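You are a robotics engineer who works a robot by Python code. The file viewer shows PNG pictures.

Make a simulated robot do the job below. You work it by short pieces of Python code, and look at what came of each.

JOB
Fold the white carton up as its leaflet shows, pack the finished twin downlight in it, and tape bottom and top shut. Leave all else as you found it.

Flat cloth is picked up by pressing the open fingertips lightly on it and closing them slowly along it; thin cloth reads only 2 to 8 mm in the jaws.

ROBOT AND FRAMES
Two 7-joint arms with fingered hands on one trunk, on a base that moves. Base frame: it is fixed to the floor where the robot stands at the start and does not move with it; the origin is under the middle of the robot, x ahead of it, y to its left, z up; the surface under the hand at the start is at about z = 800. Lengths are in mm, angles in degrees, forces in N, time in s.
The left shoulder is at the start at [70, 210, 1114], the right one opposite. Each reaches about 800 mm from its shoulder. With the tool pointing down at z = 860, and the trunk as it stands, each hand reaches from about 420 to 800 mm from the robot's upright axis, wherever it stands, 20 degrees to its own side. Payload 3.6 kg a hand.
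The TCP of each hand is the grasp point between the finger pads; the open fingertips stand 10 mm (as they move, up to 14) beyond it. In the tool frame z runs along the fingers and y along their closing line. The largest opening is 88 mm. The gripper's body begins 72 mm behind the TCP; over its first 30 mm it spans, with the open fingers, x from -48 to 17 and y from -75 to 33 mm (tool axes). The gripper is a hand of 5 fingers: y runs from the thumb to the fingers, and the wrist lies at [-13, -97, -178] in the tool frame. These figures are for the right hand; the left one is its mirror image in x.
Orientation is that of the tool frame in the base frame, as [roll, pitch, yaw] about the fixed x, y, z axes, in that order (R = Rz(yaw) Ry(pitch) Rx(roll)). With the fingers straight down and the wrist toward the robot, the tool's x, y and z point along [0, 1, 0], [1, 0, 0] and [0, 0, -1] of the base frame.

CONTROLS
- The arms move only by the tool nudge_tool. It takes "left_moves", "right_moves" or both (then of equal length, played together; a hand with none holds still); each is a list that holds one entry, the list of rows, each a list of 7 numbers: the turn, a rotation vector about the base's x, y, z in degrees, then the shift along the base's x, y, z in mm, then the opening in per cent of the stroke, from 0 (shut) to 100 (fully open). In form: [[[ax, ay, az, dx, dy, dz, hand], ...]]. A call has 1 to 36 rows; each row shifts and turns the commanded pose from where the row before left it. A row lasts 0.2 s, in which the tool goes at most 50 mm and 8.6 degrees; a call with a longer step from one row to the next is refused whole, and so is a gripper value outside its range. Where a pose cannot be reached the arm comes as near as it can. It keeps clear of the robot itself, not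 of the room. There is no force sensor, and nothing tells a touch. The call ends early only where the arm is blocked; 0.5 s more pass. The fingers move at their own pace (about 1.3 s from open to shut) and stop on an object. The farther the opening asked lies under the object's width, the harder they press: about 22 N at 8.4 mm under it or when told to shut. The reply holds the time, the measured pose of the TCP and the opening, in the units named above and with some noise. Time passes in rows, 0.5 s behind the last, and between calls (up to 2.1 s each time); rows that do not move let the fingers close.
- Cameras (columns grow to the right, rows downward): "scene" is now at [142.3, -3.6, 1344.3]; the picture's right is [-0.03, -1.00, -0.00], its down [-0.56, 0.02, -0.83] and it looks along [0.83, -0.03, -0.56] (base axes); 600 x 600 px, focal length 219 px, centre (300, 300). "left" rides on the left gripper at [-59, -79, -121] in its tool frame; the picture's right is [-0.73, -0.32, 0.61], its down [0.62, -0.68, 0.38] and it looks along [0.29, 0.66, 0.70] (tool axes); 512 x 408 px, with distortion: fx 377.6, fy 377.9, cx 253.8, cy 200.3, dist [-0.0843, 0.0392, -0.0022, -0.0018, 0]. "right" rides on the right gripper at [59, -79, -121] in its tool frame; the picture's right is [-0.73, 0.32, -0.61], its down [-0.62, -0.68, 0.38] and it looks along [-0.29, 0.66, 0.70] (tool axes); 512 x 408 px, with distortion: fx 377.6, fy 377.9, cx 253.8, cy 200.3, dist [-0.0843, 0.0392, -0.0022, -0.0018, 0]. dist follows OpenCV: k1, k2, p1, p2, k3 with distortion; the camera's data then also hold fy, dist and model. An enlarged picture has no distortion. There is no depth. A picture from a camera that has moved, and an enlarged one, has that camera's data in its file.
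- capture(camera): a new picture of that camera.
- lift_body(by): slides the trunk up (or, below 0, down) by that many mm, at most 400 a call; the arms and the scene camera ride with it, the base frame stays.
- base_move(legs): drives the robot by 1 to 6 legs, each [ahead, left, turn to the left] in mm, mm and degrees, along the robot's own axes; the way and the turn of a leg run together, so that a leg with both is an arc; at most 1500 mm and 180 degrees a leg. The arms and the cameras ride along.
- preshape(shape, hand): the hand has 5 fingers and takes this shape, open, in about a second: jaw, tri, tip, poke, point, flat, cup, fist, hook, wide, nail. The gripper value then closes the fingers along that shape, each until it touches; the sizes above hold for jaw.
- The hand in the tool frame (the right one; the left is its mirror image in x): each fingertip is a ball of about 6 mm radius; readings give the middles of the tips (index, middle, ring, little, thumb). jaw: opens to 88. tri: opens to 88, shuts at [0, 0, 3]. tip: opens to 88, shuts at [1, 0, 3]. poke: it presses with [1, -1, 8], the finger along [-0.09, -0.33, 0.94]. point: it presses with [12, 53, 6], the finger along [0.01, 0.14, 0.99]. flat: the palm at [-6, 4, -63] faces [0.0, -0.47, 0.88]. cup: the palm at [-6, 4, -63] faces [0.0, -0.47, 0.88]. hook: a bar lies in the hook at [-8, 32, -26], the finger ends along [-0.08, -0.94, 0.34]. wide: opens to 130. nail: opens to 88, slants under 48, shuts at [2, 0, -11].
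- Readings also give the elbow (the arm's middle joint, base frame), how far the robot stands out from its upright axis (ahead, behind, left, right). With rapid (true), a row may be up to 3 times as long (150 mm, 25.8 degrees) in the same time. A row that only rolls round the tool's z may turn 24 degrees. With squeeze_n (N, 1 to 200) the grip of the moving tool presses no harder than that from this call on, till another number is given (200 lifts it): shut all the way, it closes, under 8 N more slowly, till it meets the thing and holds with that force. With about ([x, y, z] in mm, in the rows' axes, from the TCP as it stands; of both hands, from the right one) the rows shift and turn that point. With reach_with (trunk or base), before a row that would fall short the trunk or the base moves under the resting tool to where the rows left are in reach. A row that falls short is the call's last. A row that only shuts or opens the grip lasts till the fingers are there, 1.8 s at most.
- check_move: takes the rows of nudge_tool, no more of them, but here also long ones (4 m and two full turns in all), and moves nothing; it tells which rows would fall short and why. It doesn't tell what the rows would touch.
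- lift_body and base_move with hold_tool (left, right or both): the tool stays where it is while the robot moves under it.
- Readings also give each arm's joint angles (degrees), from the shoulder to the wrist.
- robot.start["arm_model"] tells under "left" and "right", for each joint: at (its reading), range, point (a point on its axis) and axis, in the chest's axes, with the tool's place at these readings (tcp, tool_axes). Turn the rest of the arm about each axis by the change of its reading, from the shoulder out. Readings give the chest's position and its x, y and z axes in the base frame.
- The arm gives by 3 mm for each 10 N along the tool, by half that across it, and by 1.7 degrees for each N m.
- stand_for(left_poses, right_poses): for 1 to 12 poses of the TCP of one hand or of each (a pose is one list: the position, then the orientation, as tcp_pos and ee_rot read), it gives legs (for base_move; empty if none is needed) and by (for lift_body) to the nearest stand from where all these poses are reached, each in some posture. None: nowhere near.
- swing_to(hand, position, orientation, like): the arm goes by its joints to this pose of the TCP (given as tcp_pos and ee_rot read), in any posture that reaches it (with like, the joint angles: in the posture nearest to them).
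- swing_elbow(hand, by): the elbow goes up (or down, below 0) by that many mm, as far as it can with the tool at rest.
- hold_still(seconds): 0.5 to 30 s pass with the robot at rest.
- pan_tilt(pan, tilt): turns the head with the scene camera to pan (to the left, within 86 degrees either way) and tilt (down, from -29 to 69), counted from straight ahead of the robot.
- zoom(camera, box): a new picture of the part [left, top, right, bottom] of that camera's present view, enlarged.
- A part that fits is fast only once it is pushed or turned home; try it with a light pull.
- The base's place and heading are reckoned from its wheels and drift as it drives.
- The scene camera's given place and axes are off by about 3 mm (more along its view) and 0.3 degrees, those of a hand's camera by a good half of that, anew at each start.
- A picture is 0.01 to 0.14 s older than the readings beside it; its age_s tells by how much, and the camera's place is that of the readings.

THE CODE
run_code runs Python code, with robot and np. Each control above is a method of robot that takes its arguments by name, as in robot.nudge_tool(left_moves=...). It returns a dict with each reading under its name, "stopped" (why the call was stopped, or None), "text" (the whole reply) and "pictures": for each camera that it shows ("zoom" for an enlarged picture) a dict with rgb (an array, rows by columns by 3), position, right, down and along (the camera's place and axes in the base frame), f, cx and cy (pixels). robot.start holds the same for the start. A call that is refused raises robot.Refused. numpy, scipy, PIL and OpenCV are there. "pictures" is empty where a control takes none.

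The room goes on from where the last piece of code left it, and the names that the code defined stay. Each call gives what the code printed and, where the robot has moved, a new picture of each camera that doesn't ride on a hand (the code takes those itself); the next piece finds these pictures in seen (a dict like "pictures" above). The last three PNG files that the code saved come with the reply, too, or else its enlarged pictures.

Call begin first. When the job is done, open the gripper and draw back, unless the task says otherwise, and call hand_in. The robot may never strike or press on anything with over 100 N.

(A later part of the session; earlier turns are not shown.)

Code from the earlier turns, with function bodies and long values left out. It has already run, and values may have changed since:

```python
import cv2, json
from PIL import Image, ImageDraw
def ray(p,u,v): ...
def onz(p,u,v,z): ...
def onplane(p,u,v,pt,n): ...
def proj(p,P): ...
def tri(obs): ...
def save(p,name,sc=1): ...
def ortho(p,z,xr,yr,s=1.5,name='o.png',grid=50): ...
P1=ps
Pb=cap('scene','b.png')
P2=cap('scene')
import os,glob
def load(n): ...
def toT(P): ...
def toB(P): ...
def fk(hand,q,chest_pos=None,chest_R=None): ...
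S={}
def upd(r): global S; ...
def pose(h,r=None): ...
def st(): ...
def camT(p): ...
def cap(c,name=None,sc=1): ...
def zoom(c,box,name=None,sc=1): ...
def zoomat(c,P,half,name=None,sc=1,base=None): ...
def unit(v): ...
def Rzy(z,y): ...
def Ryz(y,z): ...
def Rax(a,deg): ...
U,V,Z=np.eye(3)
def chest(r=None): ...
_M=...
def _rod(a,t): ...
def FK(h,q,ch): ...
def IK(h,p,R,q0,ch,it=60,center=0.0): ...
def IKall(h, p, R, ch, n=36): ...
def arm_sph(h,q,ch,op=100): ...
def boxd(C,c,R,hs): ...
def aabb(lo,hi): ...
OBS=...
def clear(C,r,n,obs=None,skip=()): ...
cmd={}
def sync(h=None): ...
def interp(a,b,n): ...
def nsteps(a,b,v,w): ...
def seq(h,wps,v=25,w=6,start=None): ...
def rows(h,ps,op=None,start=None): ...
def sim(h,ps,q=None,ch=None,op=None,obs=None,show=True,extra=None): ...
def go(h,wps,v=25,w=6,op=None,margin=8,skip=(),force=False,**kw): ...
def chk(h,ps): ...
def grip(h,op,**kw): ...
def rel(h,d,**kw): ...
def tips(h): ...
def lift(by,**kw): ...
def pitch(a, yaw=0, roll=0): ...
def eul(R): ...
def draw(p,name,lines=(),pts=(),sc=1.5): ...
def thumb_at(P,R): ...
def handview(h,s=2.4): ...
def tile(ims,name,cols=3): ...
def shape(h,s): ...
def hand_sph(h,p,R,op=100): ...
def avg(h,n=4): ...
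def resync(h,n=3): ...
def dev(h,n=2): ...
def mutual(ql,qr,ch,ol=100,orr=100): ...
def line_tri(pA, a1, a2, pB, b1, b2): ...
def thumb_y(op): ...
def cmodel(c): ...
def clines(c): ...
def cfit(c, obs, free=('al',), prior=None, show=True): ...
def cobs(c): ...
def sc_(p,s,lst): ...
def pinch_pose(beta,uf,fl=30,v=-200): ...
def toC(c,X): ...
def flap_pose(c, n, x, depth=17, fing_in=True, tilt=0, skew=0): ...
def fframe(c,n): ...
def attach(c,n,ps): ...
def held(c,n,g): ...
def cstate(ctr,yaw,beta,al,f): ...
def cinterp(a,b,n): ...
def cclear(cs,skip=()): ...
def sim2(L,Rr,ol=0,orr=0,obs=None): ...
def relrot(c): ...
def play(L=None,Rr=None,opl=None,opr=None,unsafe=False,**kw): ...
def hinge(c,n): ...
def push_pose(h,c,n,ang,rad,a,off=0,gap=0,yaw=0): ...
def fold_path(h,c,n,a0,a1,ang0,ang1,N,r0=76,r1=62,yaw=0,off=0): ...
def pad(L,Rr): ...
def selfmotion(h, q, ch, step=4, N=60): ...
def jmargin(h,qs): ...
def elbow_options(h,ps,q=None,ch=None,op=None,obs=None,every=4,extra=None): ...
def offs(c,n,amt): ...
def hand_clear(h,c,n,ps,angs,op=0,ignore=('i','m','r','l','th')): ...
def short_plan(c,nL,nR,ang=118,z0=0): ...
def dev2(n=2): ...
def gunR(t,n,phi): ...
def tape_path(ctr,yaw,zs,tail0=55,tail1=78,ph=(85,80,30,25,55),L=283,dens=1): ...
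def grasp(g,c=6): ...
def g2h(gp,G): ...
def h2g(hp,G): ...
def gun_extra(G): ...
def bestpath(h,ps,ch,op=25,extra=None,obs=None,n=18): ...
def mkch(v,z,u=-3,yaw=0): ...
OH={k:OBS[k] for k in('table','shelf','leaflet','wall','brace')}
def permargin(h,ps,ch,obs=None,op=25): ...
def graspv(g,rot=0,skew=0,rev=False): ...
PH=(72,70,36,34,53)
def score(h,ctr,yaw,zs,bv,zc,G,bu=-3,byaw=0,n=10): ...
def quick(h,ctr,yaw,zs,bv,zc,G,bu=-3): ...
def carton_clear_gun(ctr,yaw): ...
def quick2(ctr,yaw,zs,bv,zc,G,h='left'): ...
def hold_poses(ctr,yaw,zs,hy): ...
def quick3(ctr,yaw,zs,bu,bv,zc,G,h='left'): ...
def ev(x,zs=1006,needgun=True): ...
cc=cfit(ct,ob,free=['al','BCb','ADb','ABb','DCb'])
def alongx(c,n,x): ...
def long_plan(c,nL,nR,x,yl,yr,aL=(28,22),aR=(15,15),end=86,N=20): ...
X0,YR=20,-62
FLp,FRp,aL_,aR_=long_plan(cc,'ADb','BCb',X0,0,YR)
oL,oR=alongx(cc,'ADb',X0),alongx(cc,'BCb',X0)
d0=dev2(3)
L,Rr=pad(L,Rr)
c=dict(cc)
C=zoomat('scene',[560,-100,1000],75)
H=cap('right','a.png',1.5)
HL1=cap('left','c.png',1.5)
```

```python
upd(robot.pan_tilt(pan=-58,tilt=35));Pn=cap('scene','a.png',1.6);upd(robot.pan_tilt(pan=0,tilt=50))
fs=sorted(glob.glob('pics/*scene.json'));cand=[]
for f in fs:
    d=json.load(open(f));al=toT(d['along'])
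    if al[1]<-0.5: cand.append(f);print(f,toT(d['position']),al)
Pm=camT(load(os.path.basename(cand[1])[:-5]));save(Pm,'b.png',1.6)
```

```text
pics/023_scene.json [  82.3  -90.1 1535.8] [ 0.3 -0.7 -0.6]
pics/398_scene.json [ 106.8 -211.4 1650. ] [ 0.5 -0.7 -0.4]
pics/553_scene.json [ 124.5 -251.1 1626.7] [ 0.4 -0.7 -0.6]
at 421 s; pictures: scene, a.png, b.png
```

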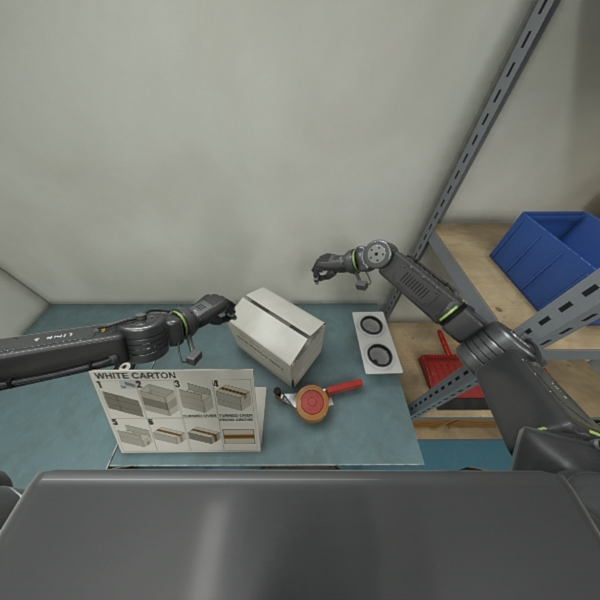

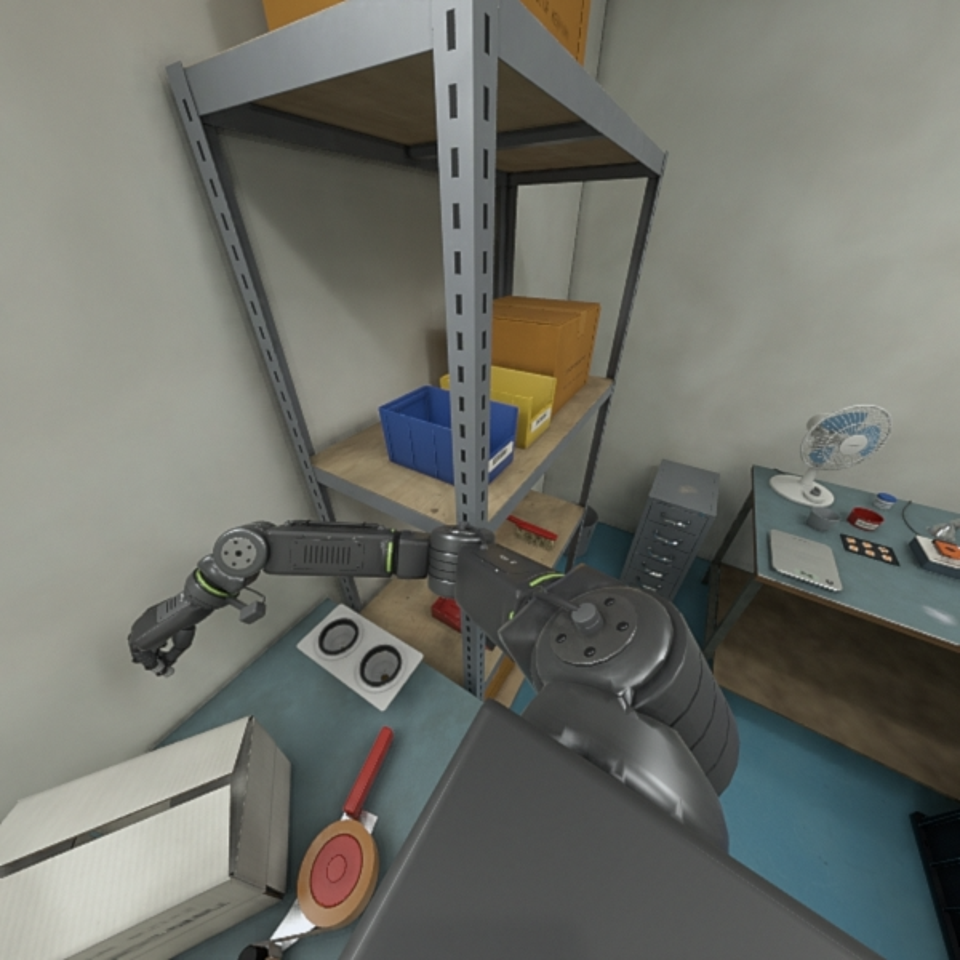

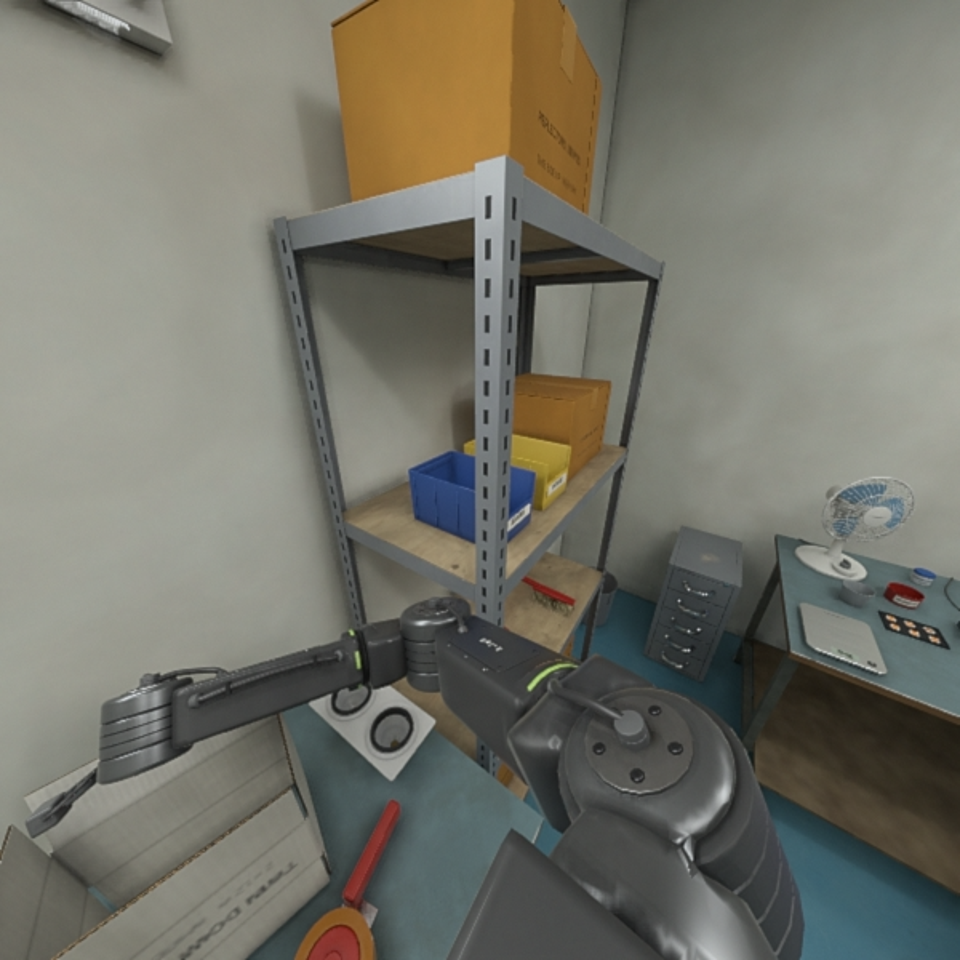

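```python
obsP=[(Pn,472/1.6,100/1.6),(Pn,474/1.6,480/1.6),(Pm,502/1.6,250/1.6),(Pm,493/1.6,560/1.6),(camT(Pb),408/1.6,100/1.6),(camT(Pb),434/1.6,360/1.6),(camT(P2),890/1.6,478/1.6),(camT(P1),940/1.6,235/1.6)]
A_=[];b_=[]
for p,u,v in obsP:
    o,d=ray(p,u,v);n=unit([-d[1],d[0]]);A_.append(n);b_.append(n@o[:2]);print(o,np.degrees(np.arctan2(d[1],d[0])))
for sl in(slice(0,6),slice(0,8)):
    x=np.linalg.lstsq(np.array(A_[sl]),np.array(b_[sl]),rcond=None)[0];print(x,np.array(A_)@x-b_)
print('beam/front post',tri([(Pn,456/1.6,528/1.6),(Pm,476/1.6,586/1.6),(camT(Pb),418/1.6,392/1.6)]))
print('beam/rear post',tri([(Pn,313/1.6,466/1.6),(Pm,345/1.6,521/1.6),(camT(Pb),265/1.6,378/1.6),(camT(P1),657/1.6,178/1.6)]))
C_,r_,n_=arm_sph('right',S['right_joint angles'],chest());print(dict(zip(n_[-8:],np.round(C_[-8:]))))
```

```text
[ 124.5 -251.1 1626.7] -57.1751831985696
[ 124.5 -251.1 1626.7] -57.02701629451922
[ 106.8 -211.4 1650. ] -57.9113044178361
[ 106.8 -211.4 1650. ] -57.64006875925124
[  82.3  -90.1 1535.8] -61.89499259041036
[  82.3  -90.1 1535.8] -62.36420010022964
[ 125.1  -16.3 1515. ] -68.69804305821198
[ 126.8  -36.7 1323.3] -67.78450304371586
[ 356.2 -608.1] [ 1.2  0.1  0.5 -1.7 -2.5  2.3  0.4 -3.6]
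[ 360.2 -614.6] [ 1.1 -0.   0.5 -1.8 -2.   2.9  1.7 -2.4]
beam/front post (array([ 350.8, -547.2, 1281.5]), [2.6, 2.6, 4.0])
beam/rear post (array([ 764.8, -601. , 1219.2]), [1.4, 1.6, 5.0, 7.1])
{'ua1': array([ 163., -429., 1354.]), 'ua2': array([ 220., -464., 1317.]), 'ua3': array([ 277., -500., 1279.]), 'elbow': array([ 323., -528., 1249.]), 'fa1': array([ 372., -497., 1255.]), 'fa2': array([ 421., -465., 1260.]), 'fa3': array([ 470., -434., 1265.]), 'fa4': array([ 520., -403., 1271.])}
at 421 s; pictures: none, as the robot has not moved
```

```python
lib6=r'''
def arm_sph(h,q,ch,op=100):
    t,R,pts,axs=FK(h,q,ch);C,r,n=hand_sph(h,t,R,op)
    du=unit(pts[2]-pts[1]);df=unit(pts[4]-pts[5])
    ex=[pts[1]+du*s for s in(90,160,225,280)]+[pts[3]]+[pts[5]+df*s for s in(265,210,155,100,50)]
    return np.vstack([C,ex]),np.r_[r,[68,66,66,64,68,58,54,52,52,52]],n+['ua1','ua2','ua3','ua4','elbow','fa0','fa1','fa2','fa3','fa4']
'''
exec(lib6);open('lib6.py','w').write(lib6)
print(clear(*arm_sph('right',S['right_joint angles'],chest()),obs={'s':OBS['shelf']}))
OBS['shelf']=aabb([328,-1500,0],[809,-580,2200]);OH['shelf']=OBS['shelf']
print(clear(*arm_sph('right',S['right_joint angles'],chest()),obs={'s':OBS['shelf']}))
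ps=seq('right',[(cmd['right'][0]+[0,70,0],None)],15);qs,_,_=sim('right',ps)
print([clear(*arm_sph('right',q,chest()),obs={'s':OBS['shelf']})['s'] for q in qs])
play(None,ps,unsafe=True)
print([(round(FK('right',q,chest())[2][3][2]),clear(*arm_sph('right',q,chest()),obs={'s':OBS['shelf']})['s'][0],round(q[5])) for q in selfmotion('right',S['right_joint angles'],chest())[::3]]);st()
ob=sc_(C,1.5,[('BCb.C1',649,529),('BCb.B1',262,286),('ADb.D1',631,549),('ADb.A1',244,300),('ADt.D1',543,838),('ADb.D0',533,708),('BCb.B0',364,240),('BCb.C0',733,452)])
ob+=sc_(HL1,1.5,[('BCb.B1',382,470),('ADb.A1',380,486)])
ob+=sc_(H,1.5,[('BCb.B1',243,199),('ADb.A1',228,184),('BCb.B0',300,314),('ADb.A0',125,124)])
c=dict(cc);c['f']=dict(cc['f'],ADb=70,BCb=70)
cc=cfit(c,ob,free=['al','BCb','ADb']);draw(C,'b.png',clines(cc))
```

```text
{'s': (9, 'elbow')}
{'s': (-16, 'elbow')}
right 5 rows; unreachable [] 0 | clear {'shelf': (-7, 'elbow', 0)} | q [56, 23, -57, 78, 83, -48, -34]
[(-7, 'elbow'), (1, 'elbow'), (9, 'elbow'), (16, 'ua4'), (22, 'ua4')]
[(1173, 155, -80), (1176, 130, -75), (1183, 105, -71), (1194, 83, -66), (1207, 62, -61), (1223, 43, -55), (1241, 27, -50), (1259, 14, -45), (1279, 5, -40), (1299, -1, -36), (1318, -4, -31), (1336, -4, -27), (1352, -2, -24), (1367, 0, -21), (1379, 4, -19), (1389, 8, -17), (1398, 12, -16), (1406, 16, -15)]
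left T [ 475.    -2.5 1151. ] y [0.77, -0.49, 0.42] z [0.35, -0.23, -0.91] open 0.0 jaw q [84, 76, -113, 134, 3, -29, 78] elb [ 190.9  321.8 1375.7]
right T [ 616.3 -157.8 1138.4] y [0.35, 0.88, 0.33] z [0.13, 0.31, -0.94] open 0.0 jaw q [55, 23, -57, 79, 82, -48, -33] elb [ 341.1 -487.7 1246.7]
base T [  26.4 -178.4] -0.2 chest z 1399.1 t 422.6
fit [2.0, 3.6, 2.1, 1.7, 1.5, 2.0, 1.6, 2.7, 1.9, 2.3, 3.4, 3.6, 2.7, 4.1] al 89.1 {'BCb': np.float64(67.5), 'ADb': np.float64(69.6), 'ABb': np.float64(86.4), 'DCb': np.float64(85.6)} ctr [564.2 -93.9 947.2] x [-0.589, -0.808, -0.002] z [-0.01, 0.004, 1.0]
at 423 s; pictures: scene, b.png
```

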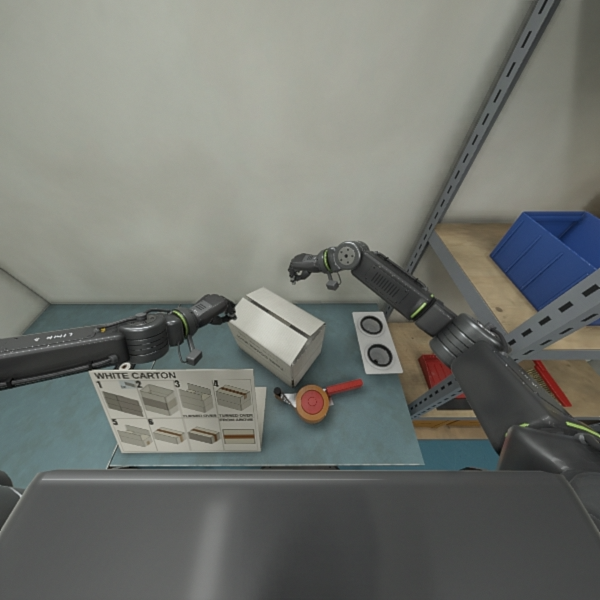

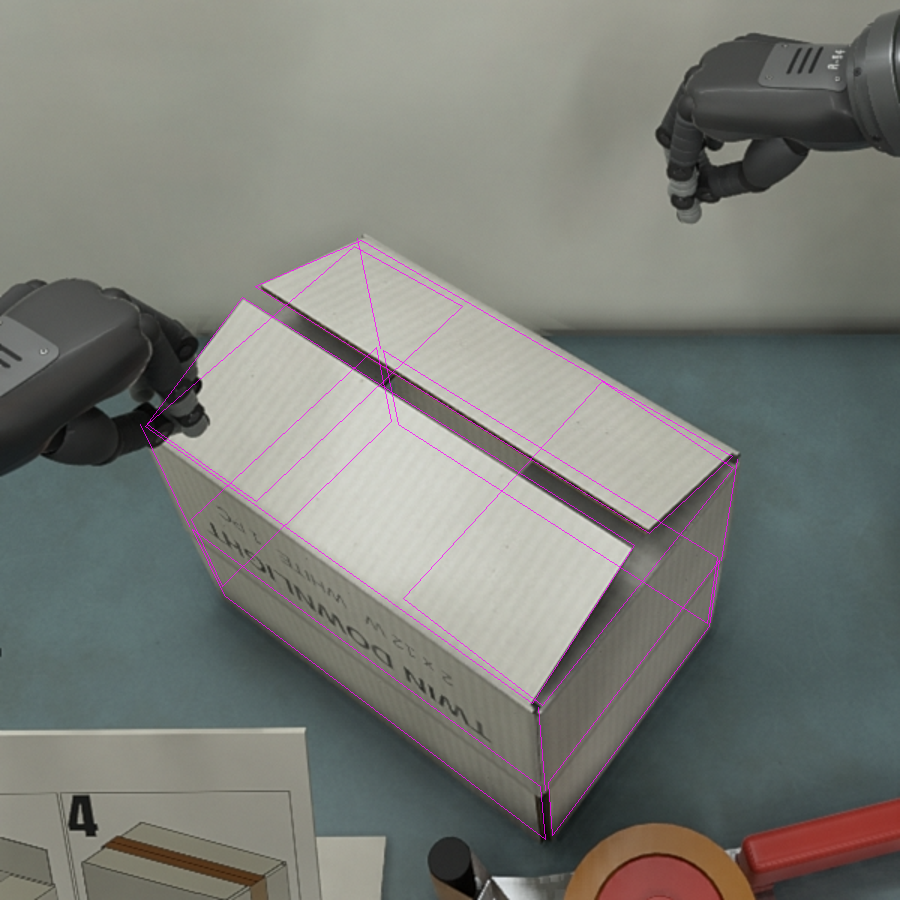

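```python
import time, os, inspect
s=open('lib.py').read() if os.path.exists('lib.py') else ''
print(s[7000:])
st()
p=cap('scene','s0.png',1.5)
```

```text
best.items() if v[0]<70},'| q',np.round(q).astype(int).tolist())
    return qs,bad,best
left T [ 475.    -2.5 1151. ] y [0.77, -0.49, 0.42] z [0.35, -0.23, -0.91] open 0.0 jaw q [84, 76, -113, 134, 3, -29, 78] elb [ 190.9  321.8 1375.7]
right T [ 616.3 -157.8 1138.4] y [0.35, 0.88, 0.33] z [0.13, 0.31, -0.94] open 0.0 jaw q [55, 23, -57, 79, 82, -48, -33] elb [ 341.1 -487.7 1246.7]
base T [  26.4 -178.4] -0.2 chest z 1399.1 t 422.6
at 423 s; pictures: s0.png
```

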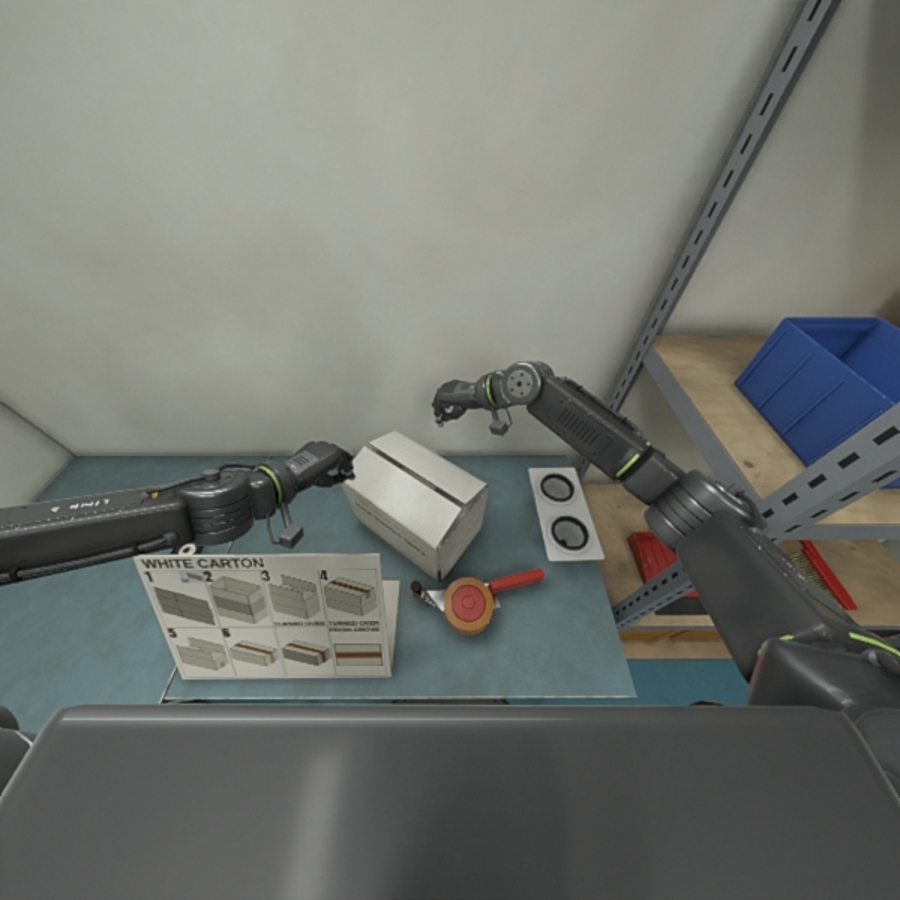

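```python
a=zoom('scene',[85,360,275,465],'z1.png',1.6) if 'sc' in inspect.signature(zoom).parameters else None
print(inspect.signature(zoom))
b=zoomat('scene',np.array([385,-230,830.]),55,'z2.png',1.5)
print([f for f in sorted(os.listdir('.')) if f.endswith('.png')])
```

```text
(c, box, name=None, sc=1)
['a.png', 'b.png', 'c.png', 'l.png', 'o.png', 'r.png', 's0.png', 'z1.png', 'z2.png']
at 423 s; pictures: z1.png, z2.png
```

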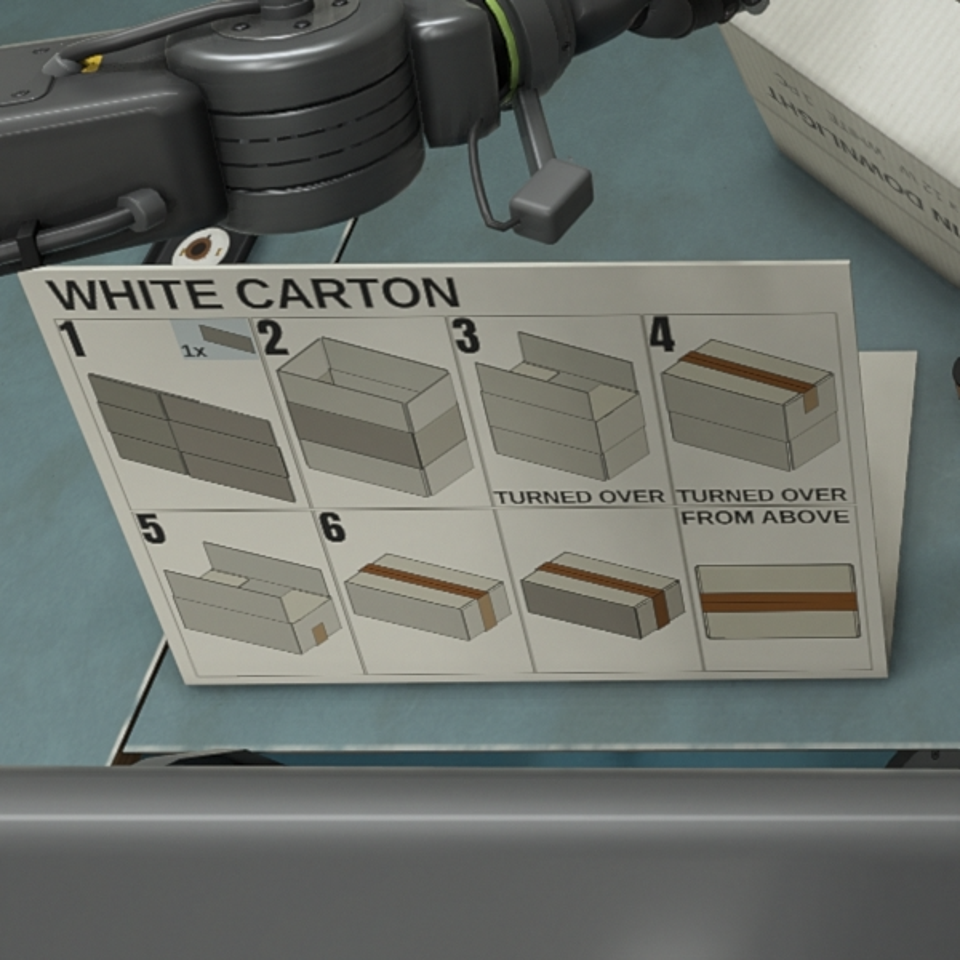

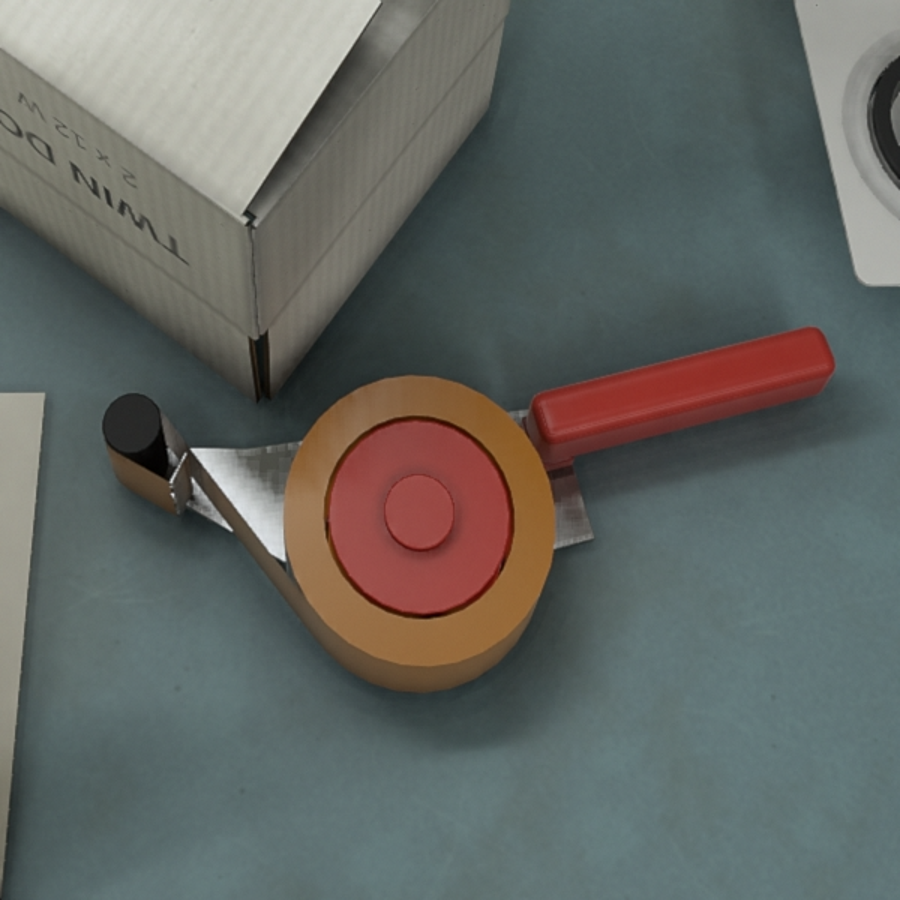

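```python
print(OBS.keys())
ga=np.array([0.239,-0.971,0]);ga=unit(ga);gb=np.array([ga[1],-ga[0],0]);gun0=(np.array([386,-100,829.]),np.stack([ga,gb,np.cross(ga,gb)],1))
print(gun0[1].round(3))
G=graspv(205);pk=g2h(gun0,G);print(pk[0],pk[1].round(2))
ch=chest();print(ch[0])
obs={k:v for k,v in OBS.items() if k not in('handle',)}
obs.update({'c'+k:v for k,v in cobs(cc).items()})
for zc in(1330,1280,1230):
  for dv in(0,-60):
    c2=(np.array([ch[0][0],ch[0][1]+dv,zc]),ch[1])
    ps=seq('left',[(pk[0],pk[1])],start=(pk[0]+[0,0,200],pk[1]))
    r=bestpath('left',ps,c2,op=60,obs={k:v for k,v in obs.items() if k not in('table','roll','roll2')})
    print(zc,dv,[(x[0],x[1],x[2],x[3],np.round(x[4][-1]).astype(int).tolist(),FK('left',x[4][-1],c2)[2][3].round()) for x in r[:3]])
C,r,n=hand_sph('left',*pk,60);print(clear(C,r,n,obs))
elbow_options('right',[cmd['right']])
```

```text
dict_keys(['table', 'wall', 'shelf', 'leaflet', 'leafback', 'brace', 'roll', 'roller', 'handle', 'dl', 'roll2', 'tape'])
[[ 0.2 -1.   0. ]
 [-1.  -0.2 -0. ]
 [ 0.   0.  -1. ]]
[ 400.  -307.7  823. ] [[-0.2  1.   0. ]
 [ 1.   0.2  0. ]
 [ 0.   0.  -1. ]]
[  27.1 -176.1 1399.1]
1330 0 [(2, (1, 2), 'leaflet', (63, 'fa0', 7), [65, -22, -136, 69, -137, 74, -44], array([ 335.,  -99., 1192.])), (2, (1, 2), 'leaflet', (63, 'fa0', 7), [64, -22, -136, 69, 43, -74, 136], array([ 335.,  -99., 1192.]))]
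1330 -60 [(2, (1, 3), 'cDC', (68, 'pip3', 2), [74, -20, -146, 83, -134, 69, -31], array([ 360., -145., 1230.])), (2, (1, 3), 'cDC', (68, 'pip3', 2), [74, -20, -146, 83, 46, -69, 149], array([ 360., -145., 1230.]))]
1280 0 [(2, (1, 2), 'leaflet', (60, 'elbow', 7), [75, -22, -134, 80, -130, 76, -41], array([ 356., -100., 1188.])), (2, (1, 2), 'leaflet', (60, 'elbow', 7), [75, -22, -134, 80, 50, -76, 139], array([ 356., -100., 1188.]))]
1280 -60 [(2, (1, 2), 'cDC', (68, 'pip3', 2), [86, -22, -145, 93, -127, 68, -27], array([ 370., -156., 1235.])), (2, (1, 2), 'cDC', (68, 'pip3', 2), [86, -22, -145, 93, 53, -68, 153], array([ 370., -156., 1235.]))]
1230 0 [(2, (1, 2), 'leaflet', (57, 'elbow', 7), [85, -22, -131, 88, -124, 78, -39], array([ 367., -101., 1185.])), (2, (1, 2), 'leaflet', (57, 'elbow', 7), [85, -22, -131, 88, 56, -78, 141], array([ 367., -101., 1185.]))]
1230 -60 [(2, (1, 2), 'cDC', (68, 'pip3', 2), [96, -22, -141, 101, -122, 68, -26], array([ 373., -157., 1235.])), (2, (1, 2), 'cDC', (68, 'pip3', 2), [96, -22, -141, 101, 58, -68, 153], array([ 373., -157., 1235.])), (2, (1, 2), 'cDC', (68, 'pip3', 2), [96, -22, -141, 101, -122, 68, -26], array([ 373., -157., 1235.]))]
{'table': (13, 'm'), 'wall': (359, 'pip1'), 'shelf': (165, 'cam'), 'leaflet': (207, 'wrist'), 'leafback': (203, 'l'), 'brace': (223, 'k2'), 'roll': (18, 'l'), 'roller': (135, 'l'), 'dl': (72, 'palm1'), 'roll2': (25, 'thMCP'), 'tape': (86, 'l'), 'cAD': (106, 'k2'), 'cADb': (143, 'palm2'), 'cADt': (106, 'l'), 'cDC': (75, 'pip3'), 'cDCb': (126, 'k2'), 'cDCt': (68, 'pip3'), 'cBC': (114, 'pip2'), 'cBCb': (157, 'k2'), 'cBCt': (108, 'pip2'), 'cAB': (349, 'pip3'), 'cABb': (292, 'k2'), 'cABt': (347, 'pip3')}
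 dz -74 bad 0 jm (1, 6) wall (151, 'k2', 0) [37, -4, -10, 78, 48, -80, -49]
 dz -69 bad 0 jm (7, 6) shelf (121, 'elbow', 0) [39, 3, -19, 78, 56, -74, -45]
 dz -57 bad 0 jm (14, 6) shelf (90, 'elbow', 0) [42, 9, -29, 78, 63, -67, -40]
 dz -40 bad 0 jm (21, 6) shelf (63, 'ua4', 0) [46, 15, -39, 78, 70, -60, -37]
 dz -18 bad 0 jm (27, 6) shelf (38, 'ua4', 0) [51, 20, -49, 78, 77, -54, -35]
 dz 6 bad 0 jm (34, 6) shelf (19, 'ua4', 0) [57, 24, -59, 78, 85, -47, -33]
 dz 32 bad 0 jm (41, 6) shelf (6, 'ua4', 0) [63, 27, -70, 78, 92, -40, -33]
 dz 58 bad 0 jm (47, 6) shelf (-1, 'ua4', 0) [69, 28, -80, 78, 100, -34, -34]
 dz 83 bad 0 jm (51, 2) shelf (-4, 'ua4', 0) [75, 28, -90, 78, 109, -29, -37]
 dz 105 bad 0 jm (45, 5) shelf (-2, 'ua4', 0) [81, 28, -99, 78, 119, -24, -41]
 dz 124 bad 0 jm (34, 5) shelf (2, 'ua4', 0) [85, 27, -106, 78, 130, -21, -48]
 dz 139 bad 0 jm (23, 5) shelf (7, 'ua4', 0) [89, 26, -112, 78, 141, -18, -55]
 dz 152 bad 0 jm (11, 5) shelf (12, 'ua4', 0) [92, 25, -117, 78, 153, -17, -64]
at 423 s; pictures: none, as the robot has not moved
```

```python
for h in('left','right'): print(h,_M[h][5].tolist(),_M[h][0].round().tolist())
print(graspv(200,20,0),graspv(200,0,20))
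print(PH)
import dis
print([ (k,np.round(v[0]).tolist(),np.round(v[2]).tolist()) for k,v in OBS.items()])
print(os.cpu_count())
t0=time.time();ps=[g2h(g,graspv(182)) for g in tape_path((650,-275),-6,1004,ph=PH)]
r=bestpath('right',ps,mkch(-70,1395,26),obs={k:OBS[k] for k in('table','wall','shelf','leaflet','leafback','brace')},extra=gun_extra(graspv(182)))
print(time.time()-t0,[(x[0],x[1],x[2],x[3],np.round(x[4][0]).astype(int).tolist(),np.round(x[4][-1]).astype(int).tolist()) for x in r[:3]])
```

```text
left [[-66.0, 170.0], [-23.0, 147.0], [-147.0, 147.0], [2.0, 144.0], [-164.0, 164.0], [-81.0, 81.0], [-172.0, 172.0]] [[67.0, 143.0, 0.0], [67.0, 211.0, 0.0], [131.0, 274.0, 21.0], [298.0, 401.0, 76.0], [367.0, 336.0, 100.0], [464.0, 167.0, 135.0], [498.0, 167.0, 91.0]]
right [[-66.0, 170.0], [-23.0, 147.0], [-147.0, 147.0], [2.0, 144.0], [-164.0, 164.0], [-81.0, 81.0], [-172.0, 172.0]] [[67.0, -142.0, 0.0], [67.0, -210.0, 0.0], [91.0, -297.0, -17.0], [175.0, -494.0, -52.0], [256.0, -446.0, -26.0], [384.0, -305.0, 30.0], [417.0, -306.0, -13.0]]
(array([200. ,  33.9,   5.6]), array([[-1. ,  0. ,  0. ],
       [ 0. , -0.9, -0.3],
       [ 0. , -0.3,  0.9]])) (array([200.,  36.,   6.]), array([[-0.9,  0. , -0.3],
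       [ 0. , -1. ,  0. ],
       [-0.3,  0. ,  0.9]]))
(72, 70, 36, 34, 53)
[('table', [496.0, 231.0, 780.0], [300.0, 769.0, 20.0]), ('wall', [854.0, 0.0, 1250.0], [46.0, 2000.0, 1250.0]), ('shelf', [568.0, -1040.0, 1100.0], [240.0, 460.0, 1100.0]), ('leaflet', [298.0, 157.0, 933.0], [4.0, 215.0, 153.0]), ('leafback', [304.0, 157.0, 815.0], [82.0, 215.0, 15.0]), ('brace', [338.0, 158.0, 880.0], [48.0, 192.0, 80.0]), ('roll', [352.0, -215.0, 828.0], [48.0, 40.0, 28.0]), ('roller', [376.0, -106.0, 828.0], [22.0, 18.0, 28.0]), ('handle', [405.0, -330.0, 829.0], [11.0, 63.0, 16.0]), ('dl', [566.0, -458.0, 846.0], [132.0, 68.0, 46.0]), ('roll2', [352.0, -215.0, 828.0], [50.0, 50.0, 29.0]), ('tape', [342.0, -150.0, 828.0], [42.0, 30.0, 28.0])]
2
2.588139533996582 [(20, (10, 7), 'leaflet', (41, 'fa2', 12), [9, 33, 2, 90, 91, -38, -162], [27, -1, -35, 79, -3, -34, -102]), (10, (5, 2), 'leaflet', (27, 'fa2', 12), [11, 20, 15, 90, 78, -52, -164], [22, -9, -25, 79, 0, -34, -119]), (10, (5, 7), 'shelf', (14, 'fa2', 2), [11, 47, -14, 90, 108, -23, -167], [34, 7, -50, 79, -6, -35, -82])]
at 423 s; pictures: none, as the robot has not moved
```

```python
G=graspv(205);pk=g2h(gun0,G)
ob={k:v for k,v in OBS.items() if k in('wall','shelf','leaflet','leafback','brace','dl')}
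def mk2(bu,bv,hd,z): return np.array([bu,bv,z],float),Rax(Z,hd)
for bu,bv,hd in[(26,-178,0),(26,-178,-15),(26,-178,-30),(-60,-178,0),(-60,-178,-15),(-60,-260,0),(-120,-260,0),(-20,-300,0),(-60,-260,-15),(-120,-178,0),(-120,-178,-15)]:
  for zc in(1300,1220):
    c2=mk2(bu,bv,hd,zc);best=None
    for q,m,e in IKall('left',*pk,c2,36):
        C,r,n=arm_sph('left',q,c2,60);cl=clear(C,r,n,ob);k=min(cl,key=lambda k:cl[k][0]);sc=min(2*jmargin('left',[q])[0],cl[k][0])
        if best is None or sc>best[0]: best=(sc,jmargin('left',[q]),k,cl[k],np.round(q).astype(int).tolist(),e.round())
    print(bu,bv,hd,zc,best)
```

```text
26 -178 0 1300 (8, (4, 2), 'dl', (72, 'palm1'), [2, -19, -49, 76, 135, 77, -112], array([ 121.,  -90., 1019.]))
26 -178 0 1220 None
26 -178 -15 1300 (8, (4, 2), 'dl', (72, 'palm1'), [-6, -19, -33, 88, 128, 75, -116], array([ 110.,  -99., 1014.]))
26 -178 -15 1220 (14, (7, 6), 'dl', (72, 'palm1'), [94, -14, -138, 101, -118, 74, -23], array([ 406., -156., 1221.]))
26 -178 -30 1300 (8, (4, 6), 'dl', (72, 'palm1'), [-12, -16, -22, 99, 128, 77, -115], array([ 114.,  -95., 1009.]))
26 -178 -30 1220 (4, (2, 6), 'dl', (72, 'palm1'), [94, 2, -139, 112, -121, 79, -13], array([ 452., -190., 1218.]))
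-60 -178 0 1300 (16, (8, 2), 'leaflet', (52, 'fa0'), [61, -15, -117, 59, -146, 73, -65], array([ 254.,  -71., 1148.]))
-60 -178 0 1220 (12, (6, 2), 'leaflet', (55, 'fa0'), [83, -17, -127, 75, -124, 71, -55], array([ 289.,  -80., 1170.]))
-60 -178 -15 1300 (20, (10, 3), 'dl', (72, 'palm1'), [78, -7, -137, 76, -128, 67, -40], array([ 326., -120., 1215.]))
-60 -178 -15 1220 (20, (10, 6), 'dl', (72, 'palm1'), [91, -4, -135, 90, -121, 71, -40], array([ 342., -112., 1205.]))
-60 -260 0 1300 (24, (12, 6), 'leaflet', (68, 'fa0'), [72, -4, -129, 78, -142, 69, -52], array([ 291.,  -95., 1189.]))
-60 -260 0 1220 (26, (13, 6), 'dl', (72, 'palm1'), [90, -6, -133, 92, -129, 68, -46], array([ 309., -104., 1200.]))
-120 -260 0 1300 (34, (17, 6), 'dl', (72, 'palm1'), [67, -4, -120, 64, -143, 64, -67], array([ 222.,  -93., 1169.]))
-120 -260 0 1220 (30, (15, 6), 'dl', (72, 'palm1'), [84, -3, -126, 79, -130, 66, -61], array([ 249.,  -87., 1172.]))
-20 -300 0 1300 (18, (9, 2), 'dl', (72, 'palm1'), [-5, -14, -29, 92, 140, 67, -134], array([  47., -176., 1005.]))
-20 -300 0 1220 (18, (9, 6), 'dl', (72, 'palm1'), [92, -2, -136, 106, -134, 72, -37], array([ 353., -121., 1210.]))
-60 -260 -15 1300 (20, (10, 6), 'dl', (72, 'palm1'), [78, 8, -136, 92, -141, 71, -37], array([ 351., -126., 1215.]))
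-60 -260 -15 1220 (12, (6, 6), 'dl', (72, 'palm1'), [90, 11, -134, 105, -133, 75, -37], array([ 364., -116., 1203.]))
-120 -178 0 1300 (10, (5, 2), 'dl', (72, 'palm1'), [46, -18, -81, 39, 6, -67, 89], array([ 154.,  -91., 1109.]))
-120 -178 0 1220 (18, (9, 6), 'leaflet', (65, 'fa0'), [72, -14, -113, 60, -136, 72, -73], array([ 222.,  -65., 1122.]))
-120 -178 -15 1300 (34, (17, 6), 'dl', (72, 'palm1'), [73, -3, -130, 64, -131, 64, -54], array([ 267., -102., 1194.]))
-120 -178 -15 1220 (24, (12, 6), 'leaflet', (65, 'fa0'), [86, 1, -128, 79, -125, 69, -53], array([ 289.,  -87., 1180.]))
at 423 s; pictures: none, as the robot has not moved
```

```python
upd(robot.swing_elbow(hand='right',by=-55));sync();st()
shape('left','hook')
print(S['left_fingertips'])
ims=[]
for op in(100,60,30,0):
    grip('left',op);print(op,S['left_opening'] if 'left_opening' in S else [k for k in S if 'left' in k],np.round(S['left_fingertips']).tolist())
    z=zoomat('scene',pose('left')[0]+np.array([-10,10,40]),30);ims.append(Image.fromarray(z['rgb']))
tile(ims,'a.png',2)
```

```text
left T [ 475.1   -2.6 1151.1] y [0.77, -0.49, 0.42] z [0.35, -0.23, -0.91] open 0.0 jaw q [84, 76, -113, 134, 3, -29, 78] elb [ 190.9  321.8 1375.7]
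right T [ 616.9 -157.8 1138.2] y [0.36, 0.87, 0.33] z [0.12, 0.31, -0.94] open 0.0 jaw q [43, 11, -31, 79, 65, -66, -39] elb [ 316.1 -429.8 1191.4]
base T [  26.4 -178.4] -0.2 chest z 1398.8 t 423.9
[[-7.0, 28.6, -13.9], [9.1, 32.7, -7.1], [24.9, 28.8, -12.6], [40.0, 20.5, -22.4], [-42.5, 41.0, -35.2]]
100 40.0 [[-7.0, 29.0, -14.0], [9.0, 31.0, -7.0], [24.0, 26.0, -13.0], [39.0, 18.0, -25.0], [-42.0, 41.0, -34.0]]
60 23.7 [[-6.0, 12.0, -24.0], [9.0, 13.0, -20.0], [23.0, 10.0, -24.0], [37.0, 5.0, -35.0], [-40.0, 40.0, -36.0]]
30 13.6 [[-6.0, 6.0, -32.0], [8.0, 7.0, -30.0], [23.0, 4.0, -34.0], [37.0, 2.0, -43.0], [-39.0, 42.0, -35.0]]
0 2.3 [[-6.0, 2.0, -45.0], [8.0, 2.0, -42.0], [23.0, -0.0, -45.0], [37.0, -2.0, -51.0], [-35.0, 44.0, -36.0]]
at 430 s; pictures: scene, a.png
```

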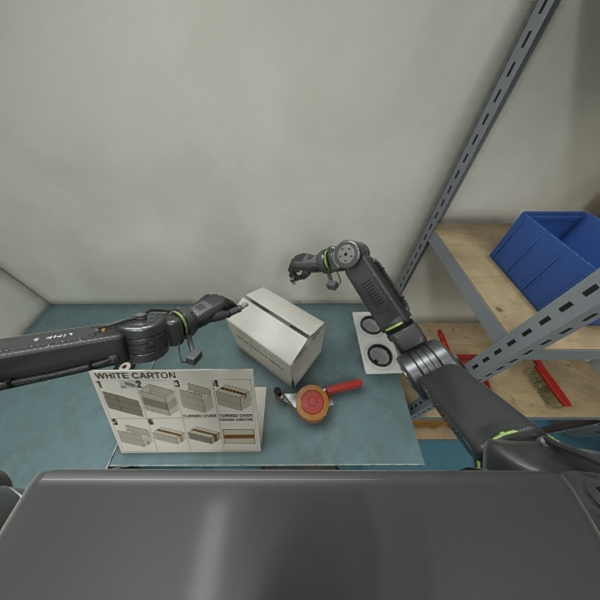

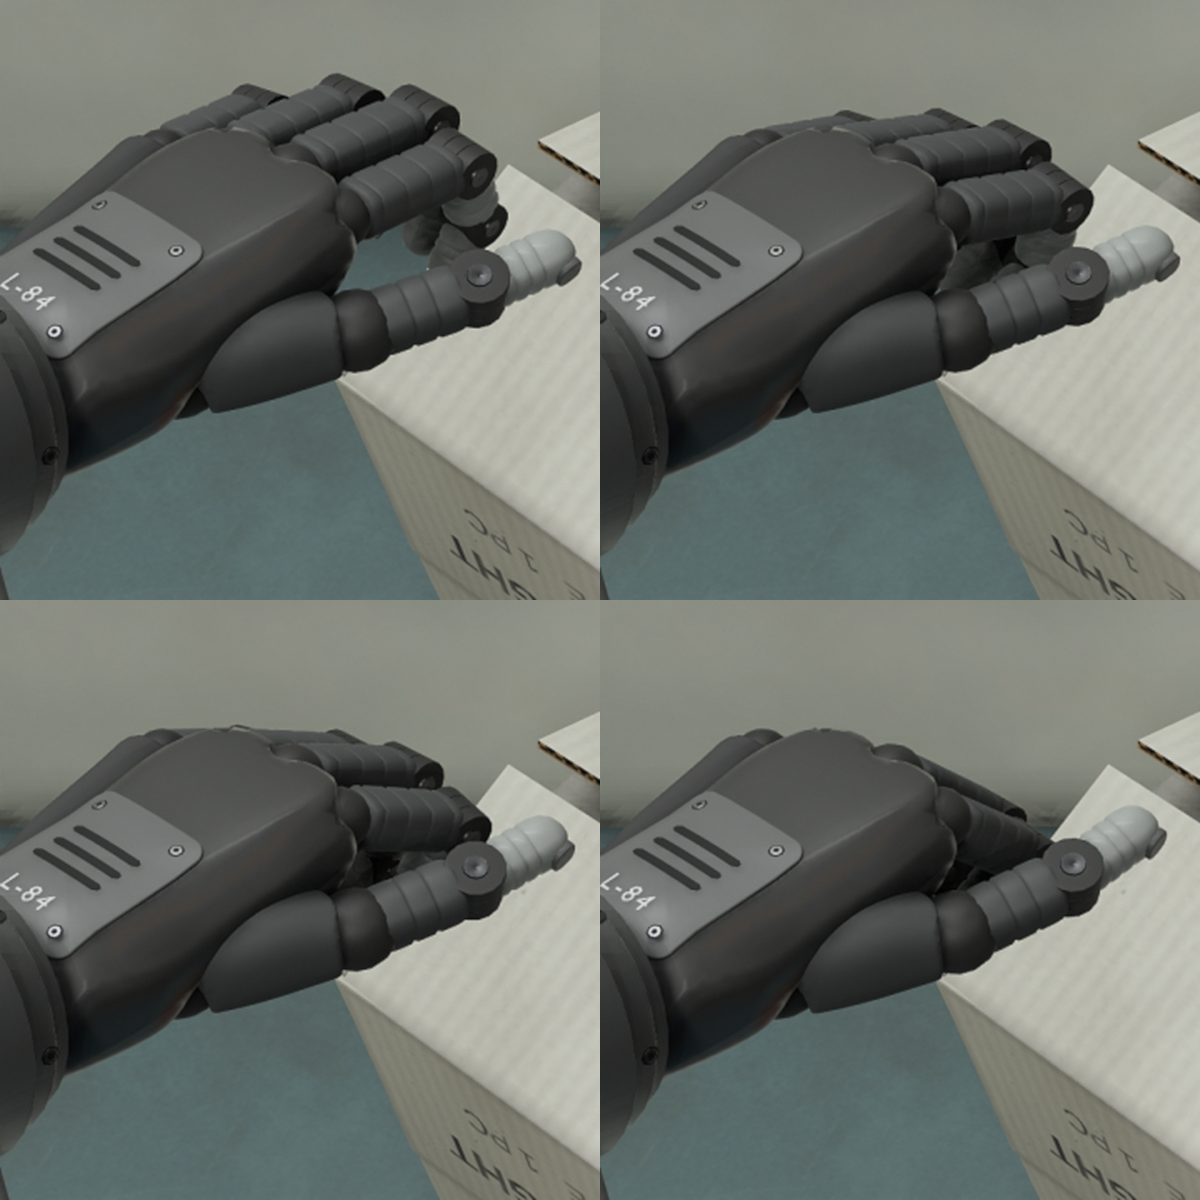

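```python
shape('left','jaw');grip('left',0)
ims=[]
for pn in(-86,86):
    upd(robot.pan_tilt(pan=pn,tilt=50));ims.append(Image.fromarray(cap('scene')['rgb']))
tile(ims,'a.png',2)
upd(robot.pan_tilt(pan=0,tilt=50))
print([k for k in S.keys()])
print({k:S[k] for k in S if 'stand' in k or 'out' in k})
```

```text
['stopped', 'text', 'clock', 'left_tcp_pos', 'left_ee_rot', 'left_opening', 'left_shape', 'left_fingertips', 'left_joint angles', 'left_elbow', 'right_tcp_pos', 'right_ee_rot', 'right_opening', 'right_shape', 'right_fingertips', 'right_joint angles', 'right_elbow', 'trunk travel left (down, up)', 'robot x, y, heading', 'stands out', 'chest position', 'chest axes', 'head pan, tilt', 'pictures']
{'stands out': [643.0, 267.0, 571.0, 324.0]}
at 444 s; pictures: scene, a.png
```

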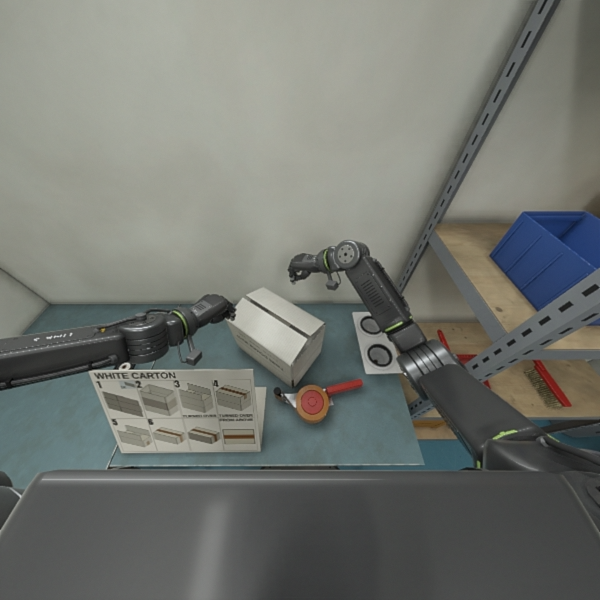

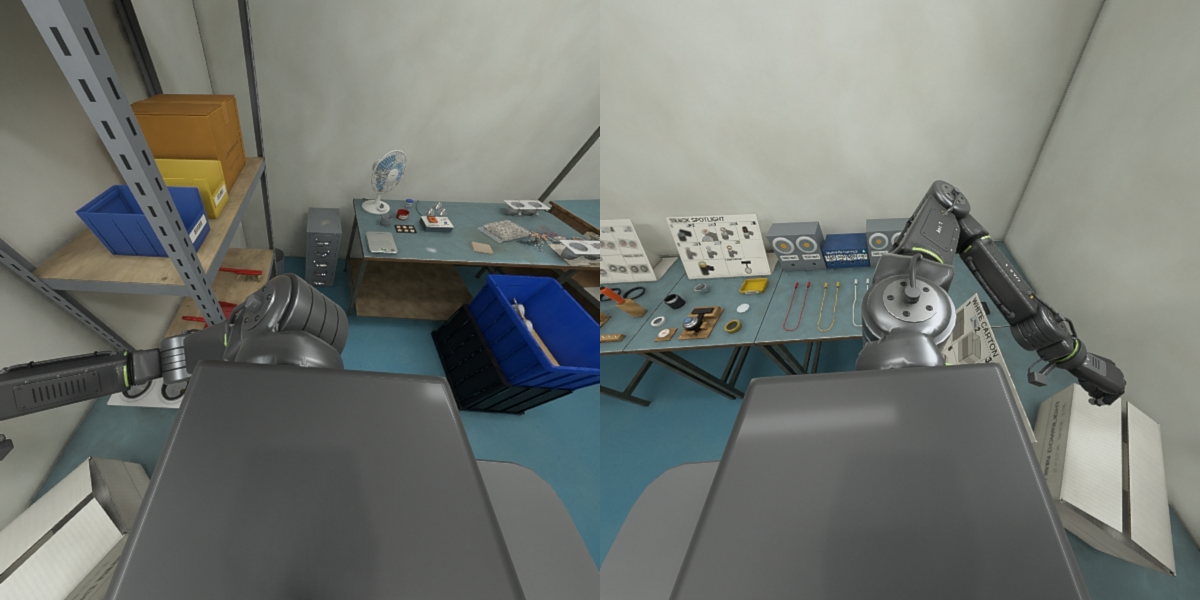

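```python
upd(robot.pan_tilt(pan=-86,tilt=50));pR=cap('scene','a.png',1.5)
for uv in[(460,410),(520,414),(433,335)]: print(uv,onz(pR,*uv,0))
for z in(500,600,700,800):
    print(z,[onz(pR,*uv,z).round().tolist() for uv in[(490,275),(545,365)]])
zb=zoom('scene',[480,180,600,300],'b.png',1.3)
upd(robot.pan_tilt(pan=0,tilt=50))
```

```text
(460, 410) [-971.4 -706.8    0. ]
(520, 414) [-1362.   -709.6     0. ]
(433, 335) [ -976.4 -1290.7     0. ]
500 [[-1225.0, -1514.0, 500.0], [-1180.0, -822.0, 500.0]]
600 [[-1106.0, -1400.0, 600.0], [-1066.0, -771.0, 600.0]]
700 [[-988.0, -1286.0, 700.0], [-951.0, -719.0, 700.0]]
800 [[-870.0, -1172.0, 800.0], [-837.0, -668.0, 800.0]]
at 448 s; pictures: scene, a.png, b.png
```

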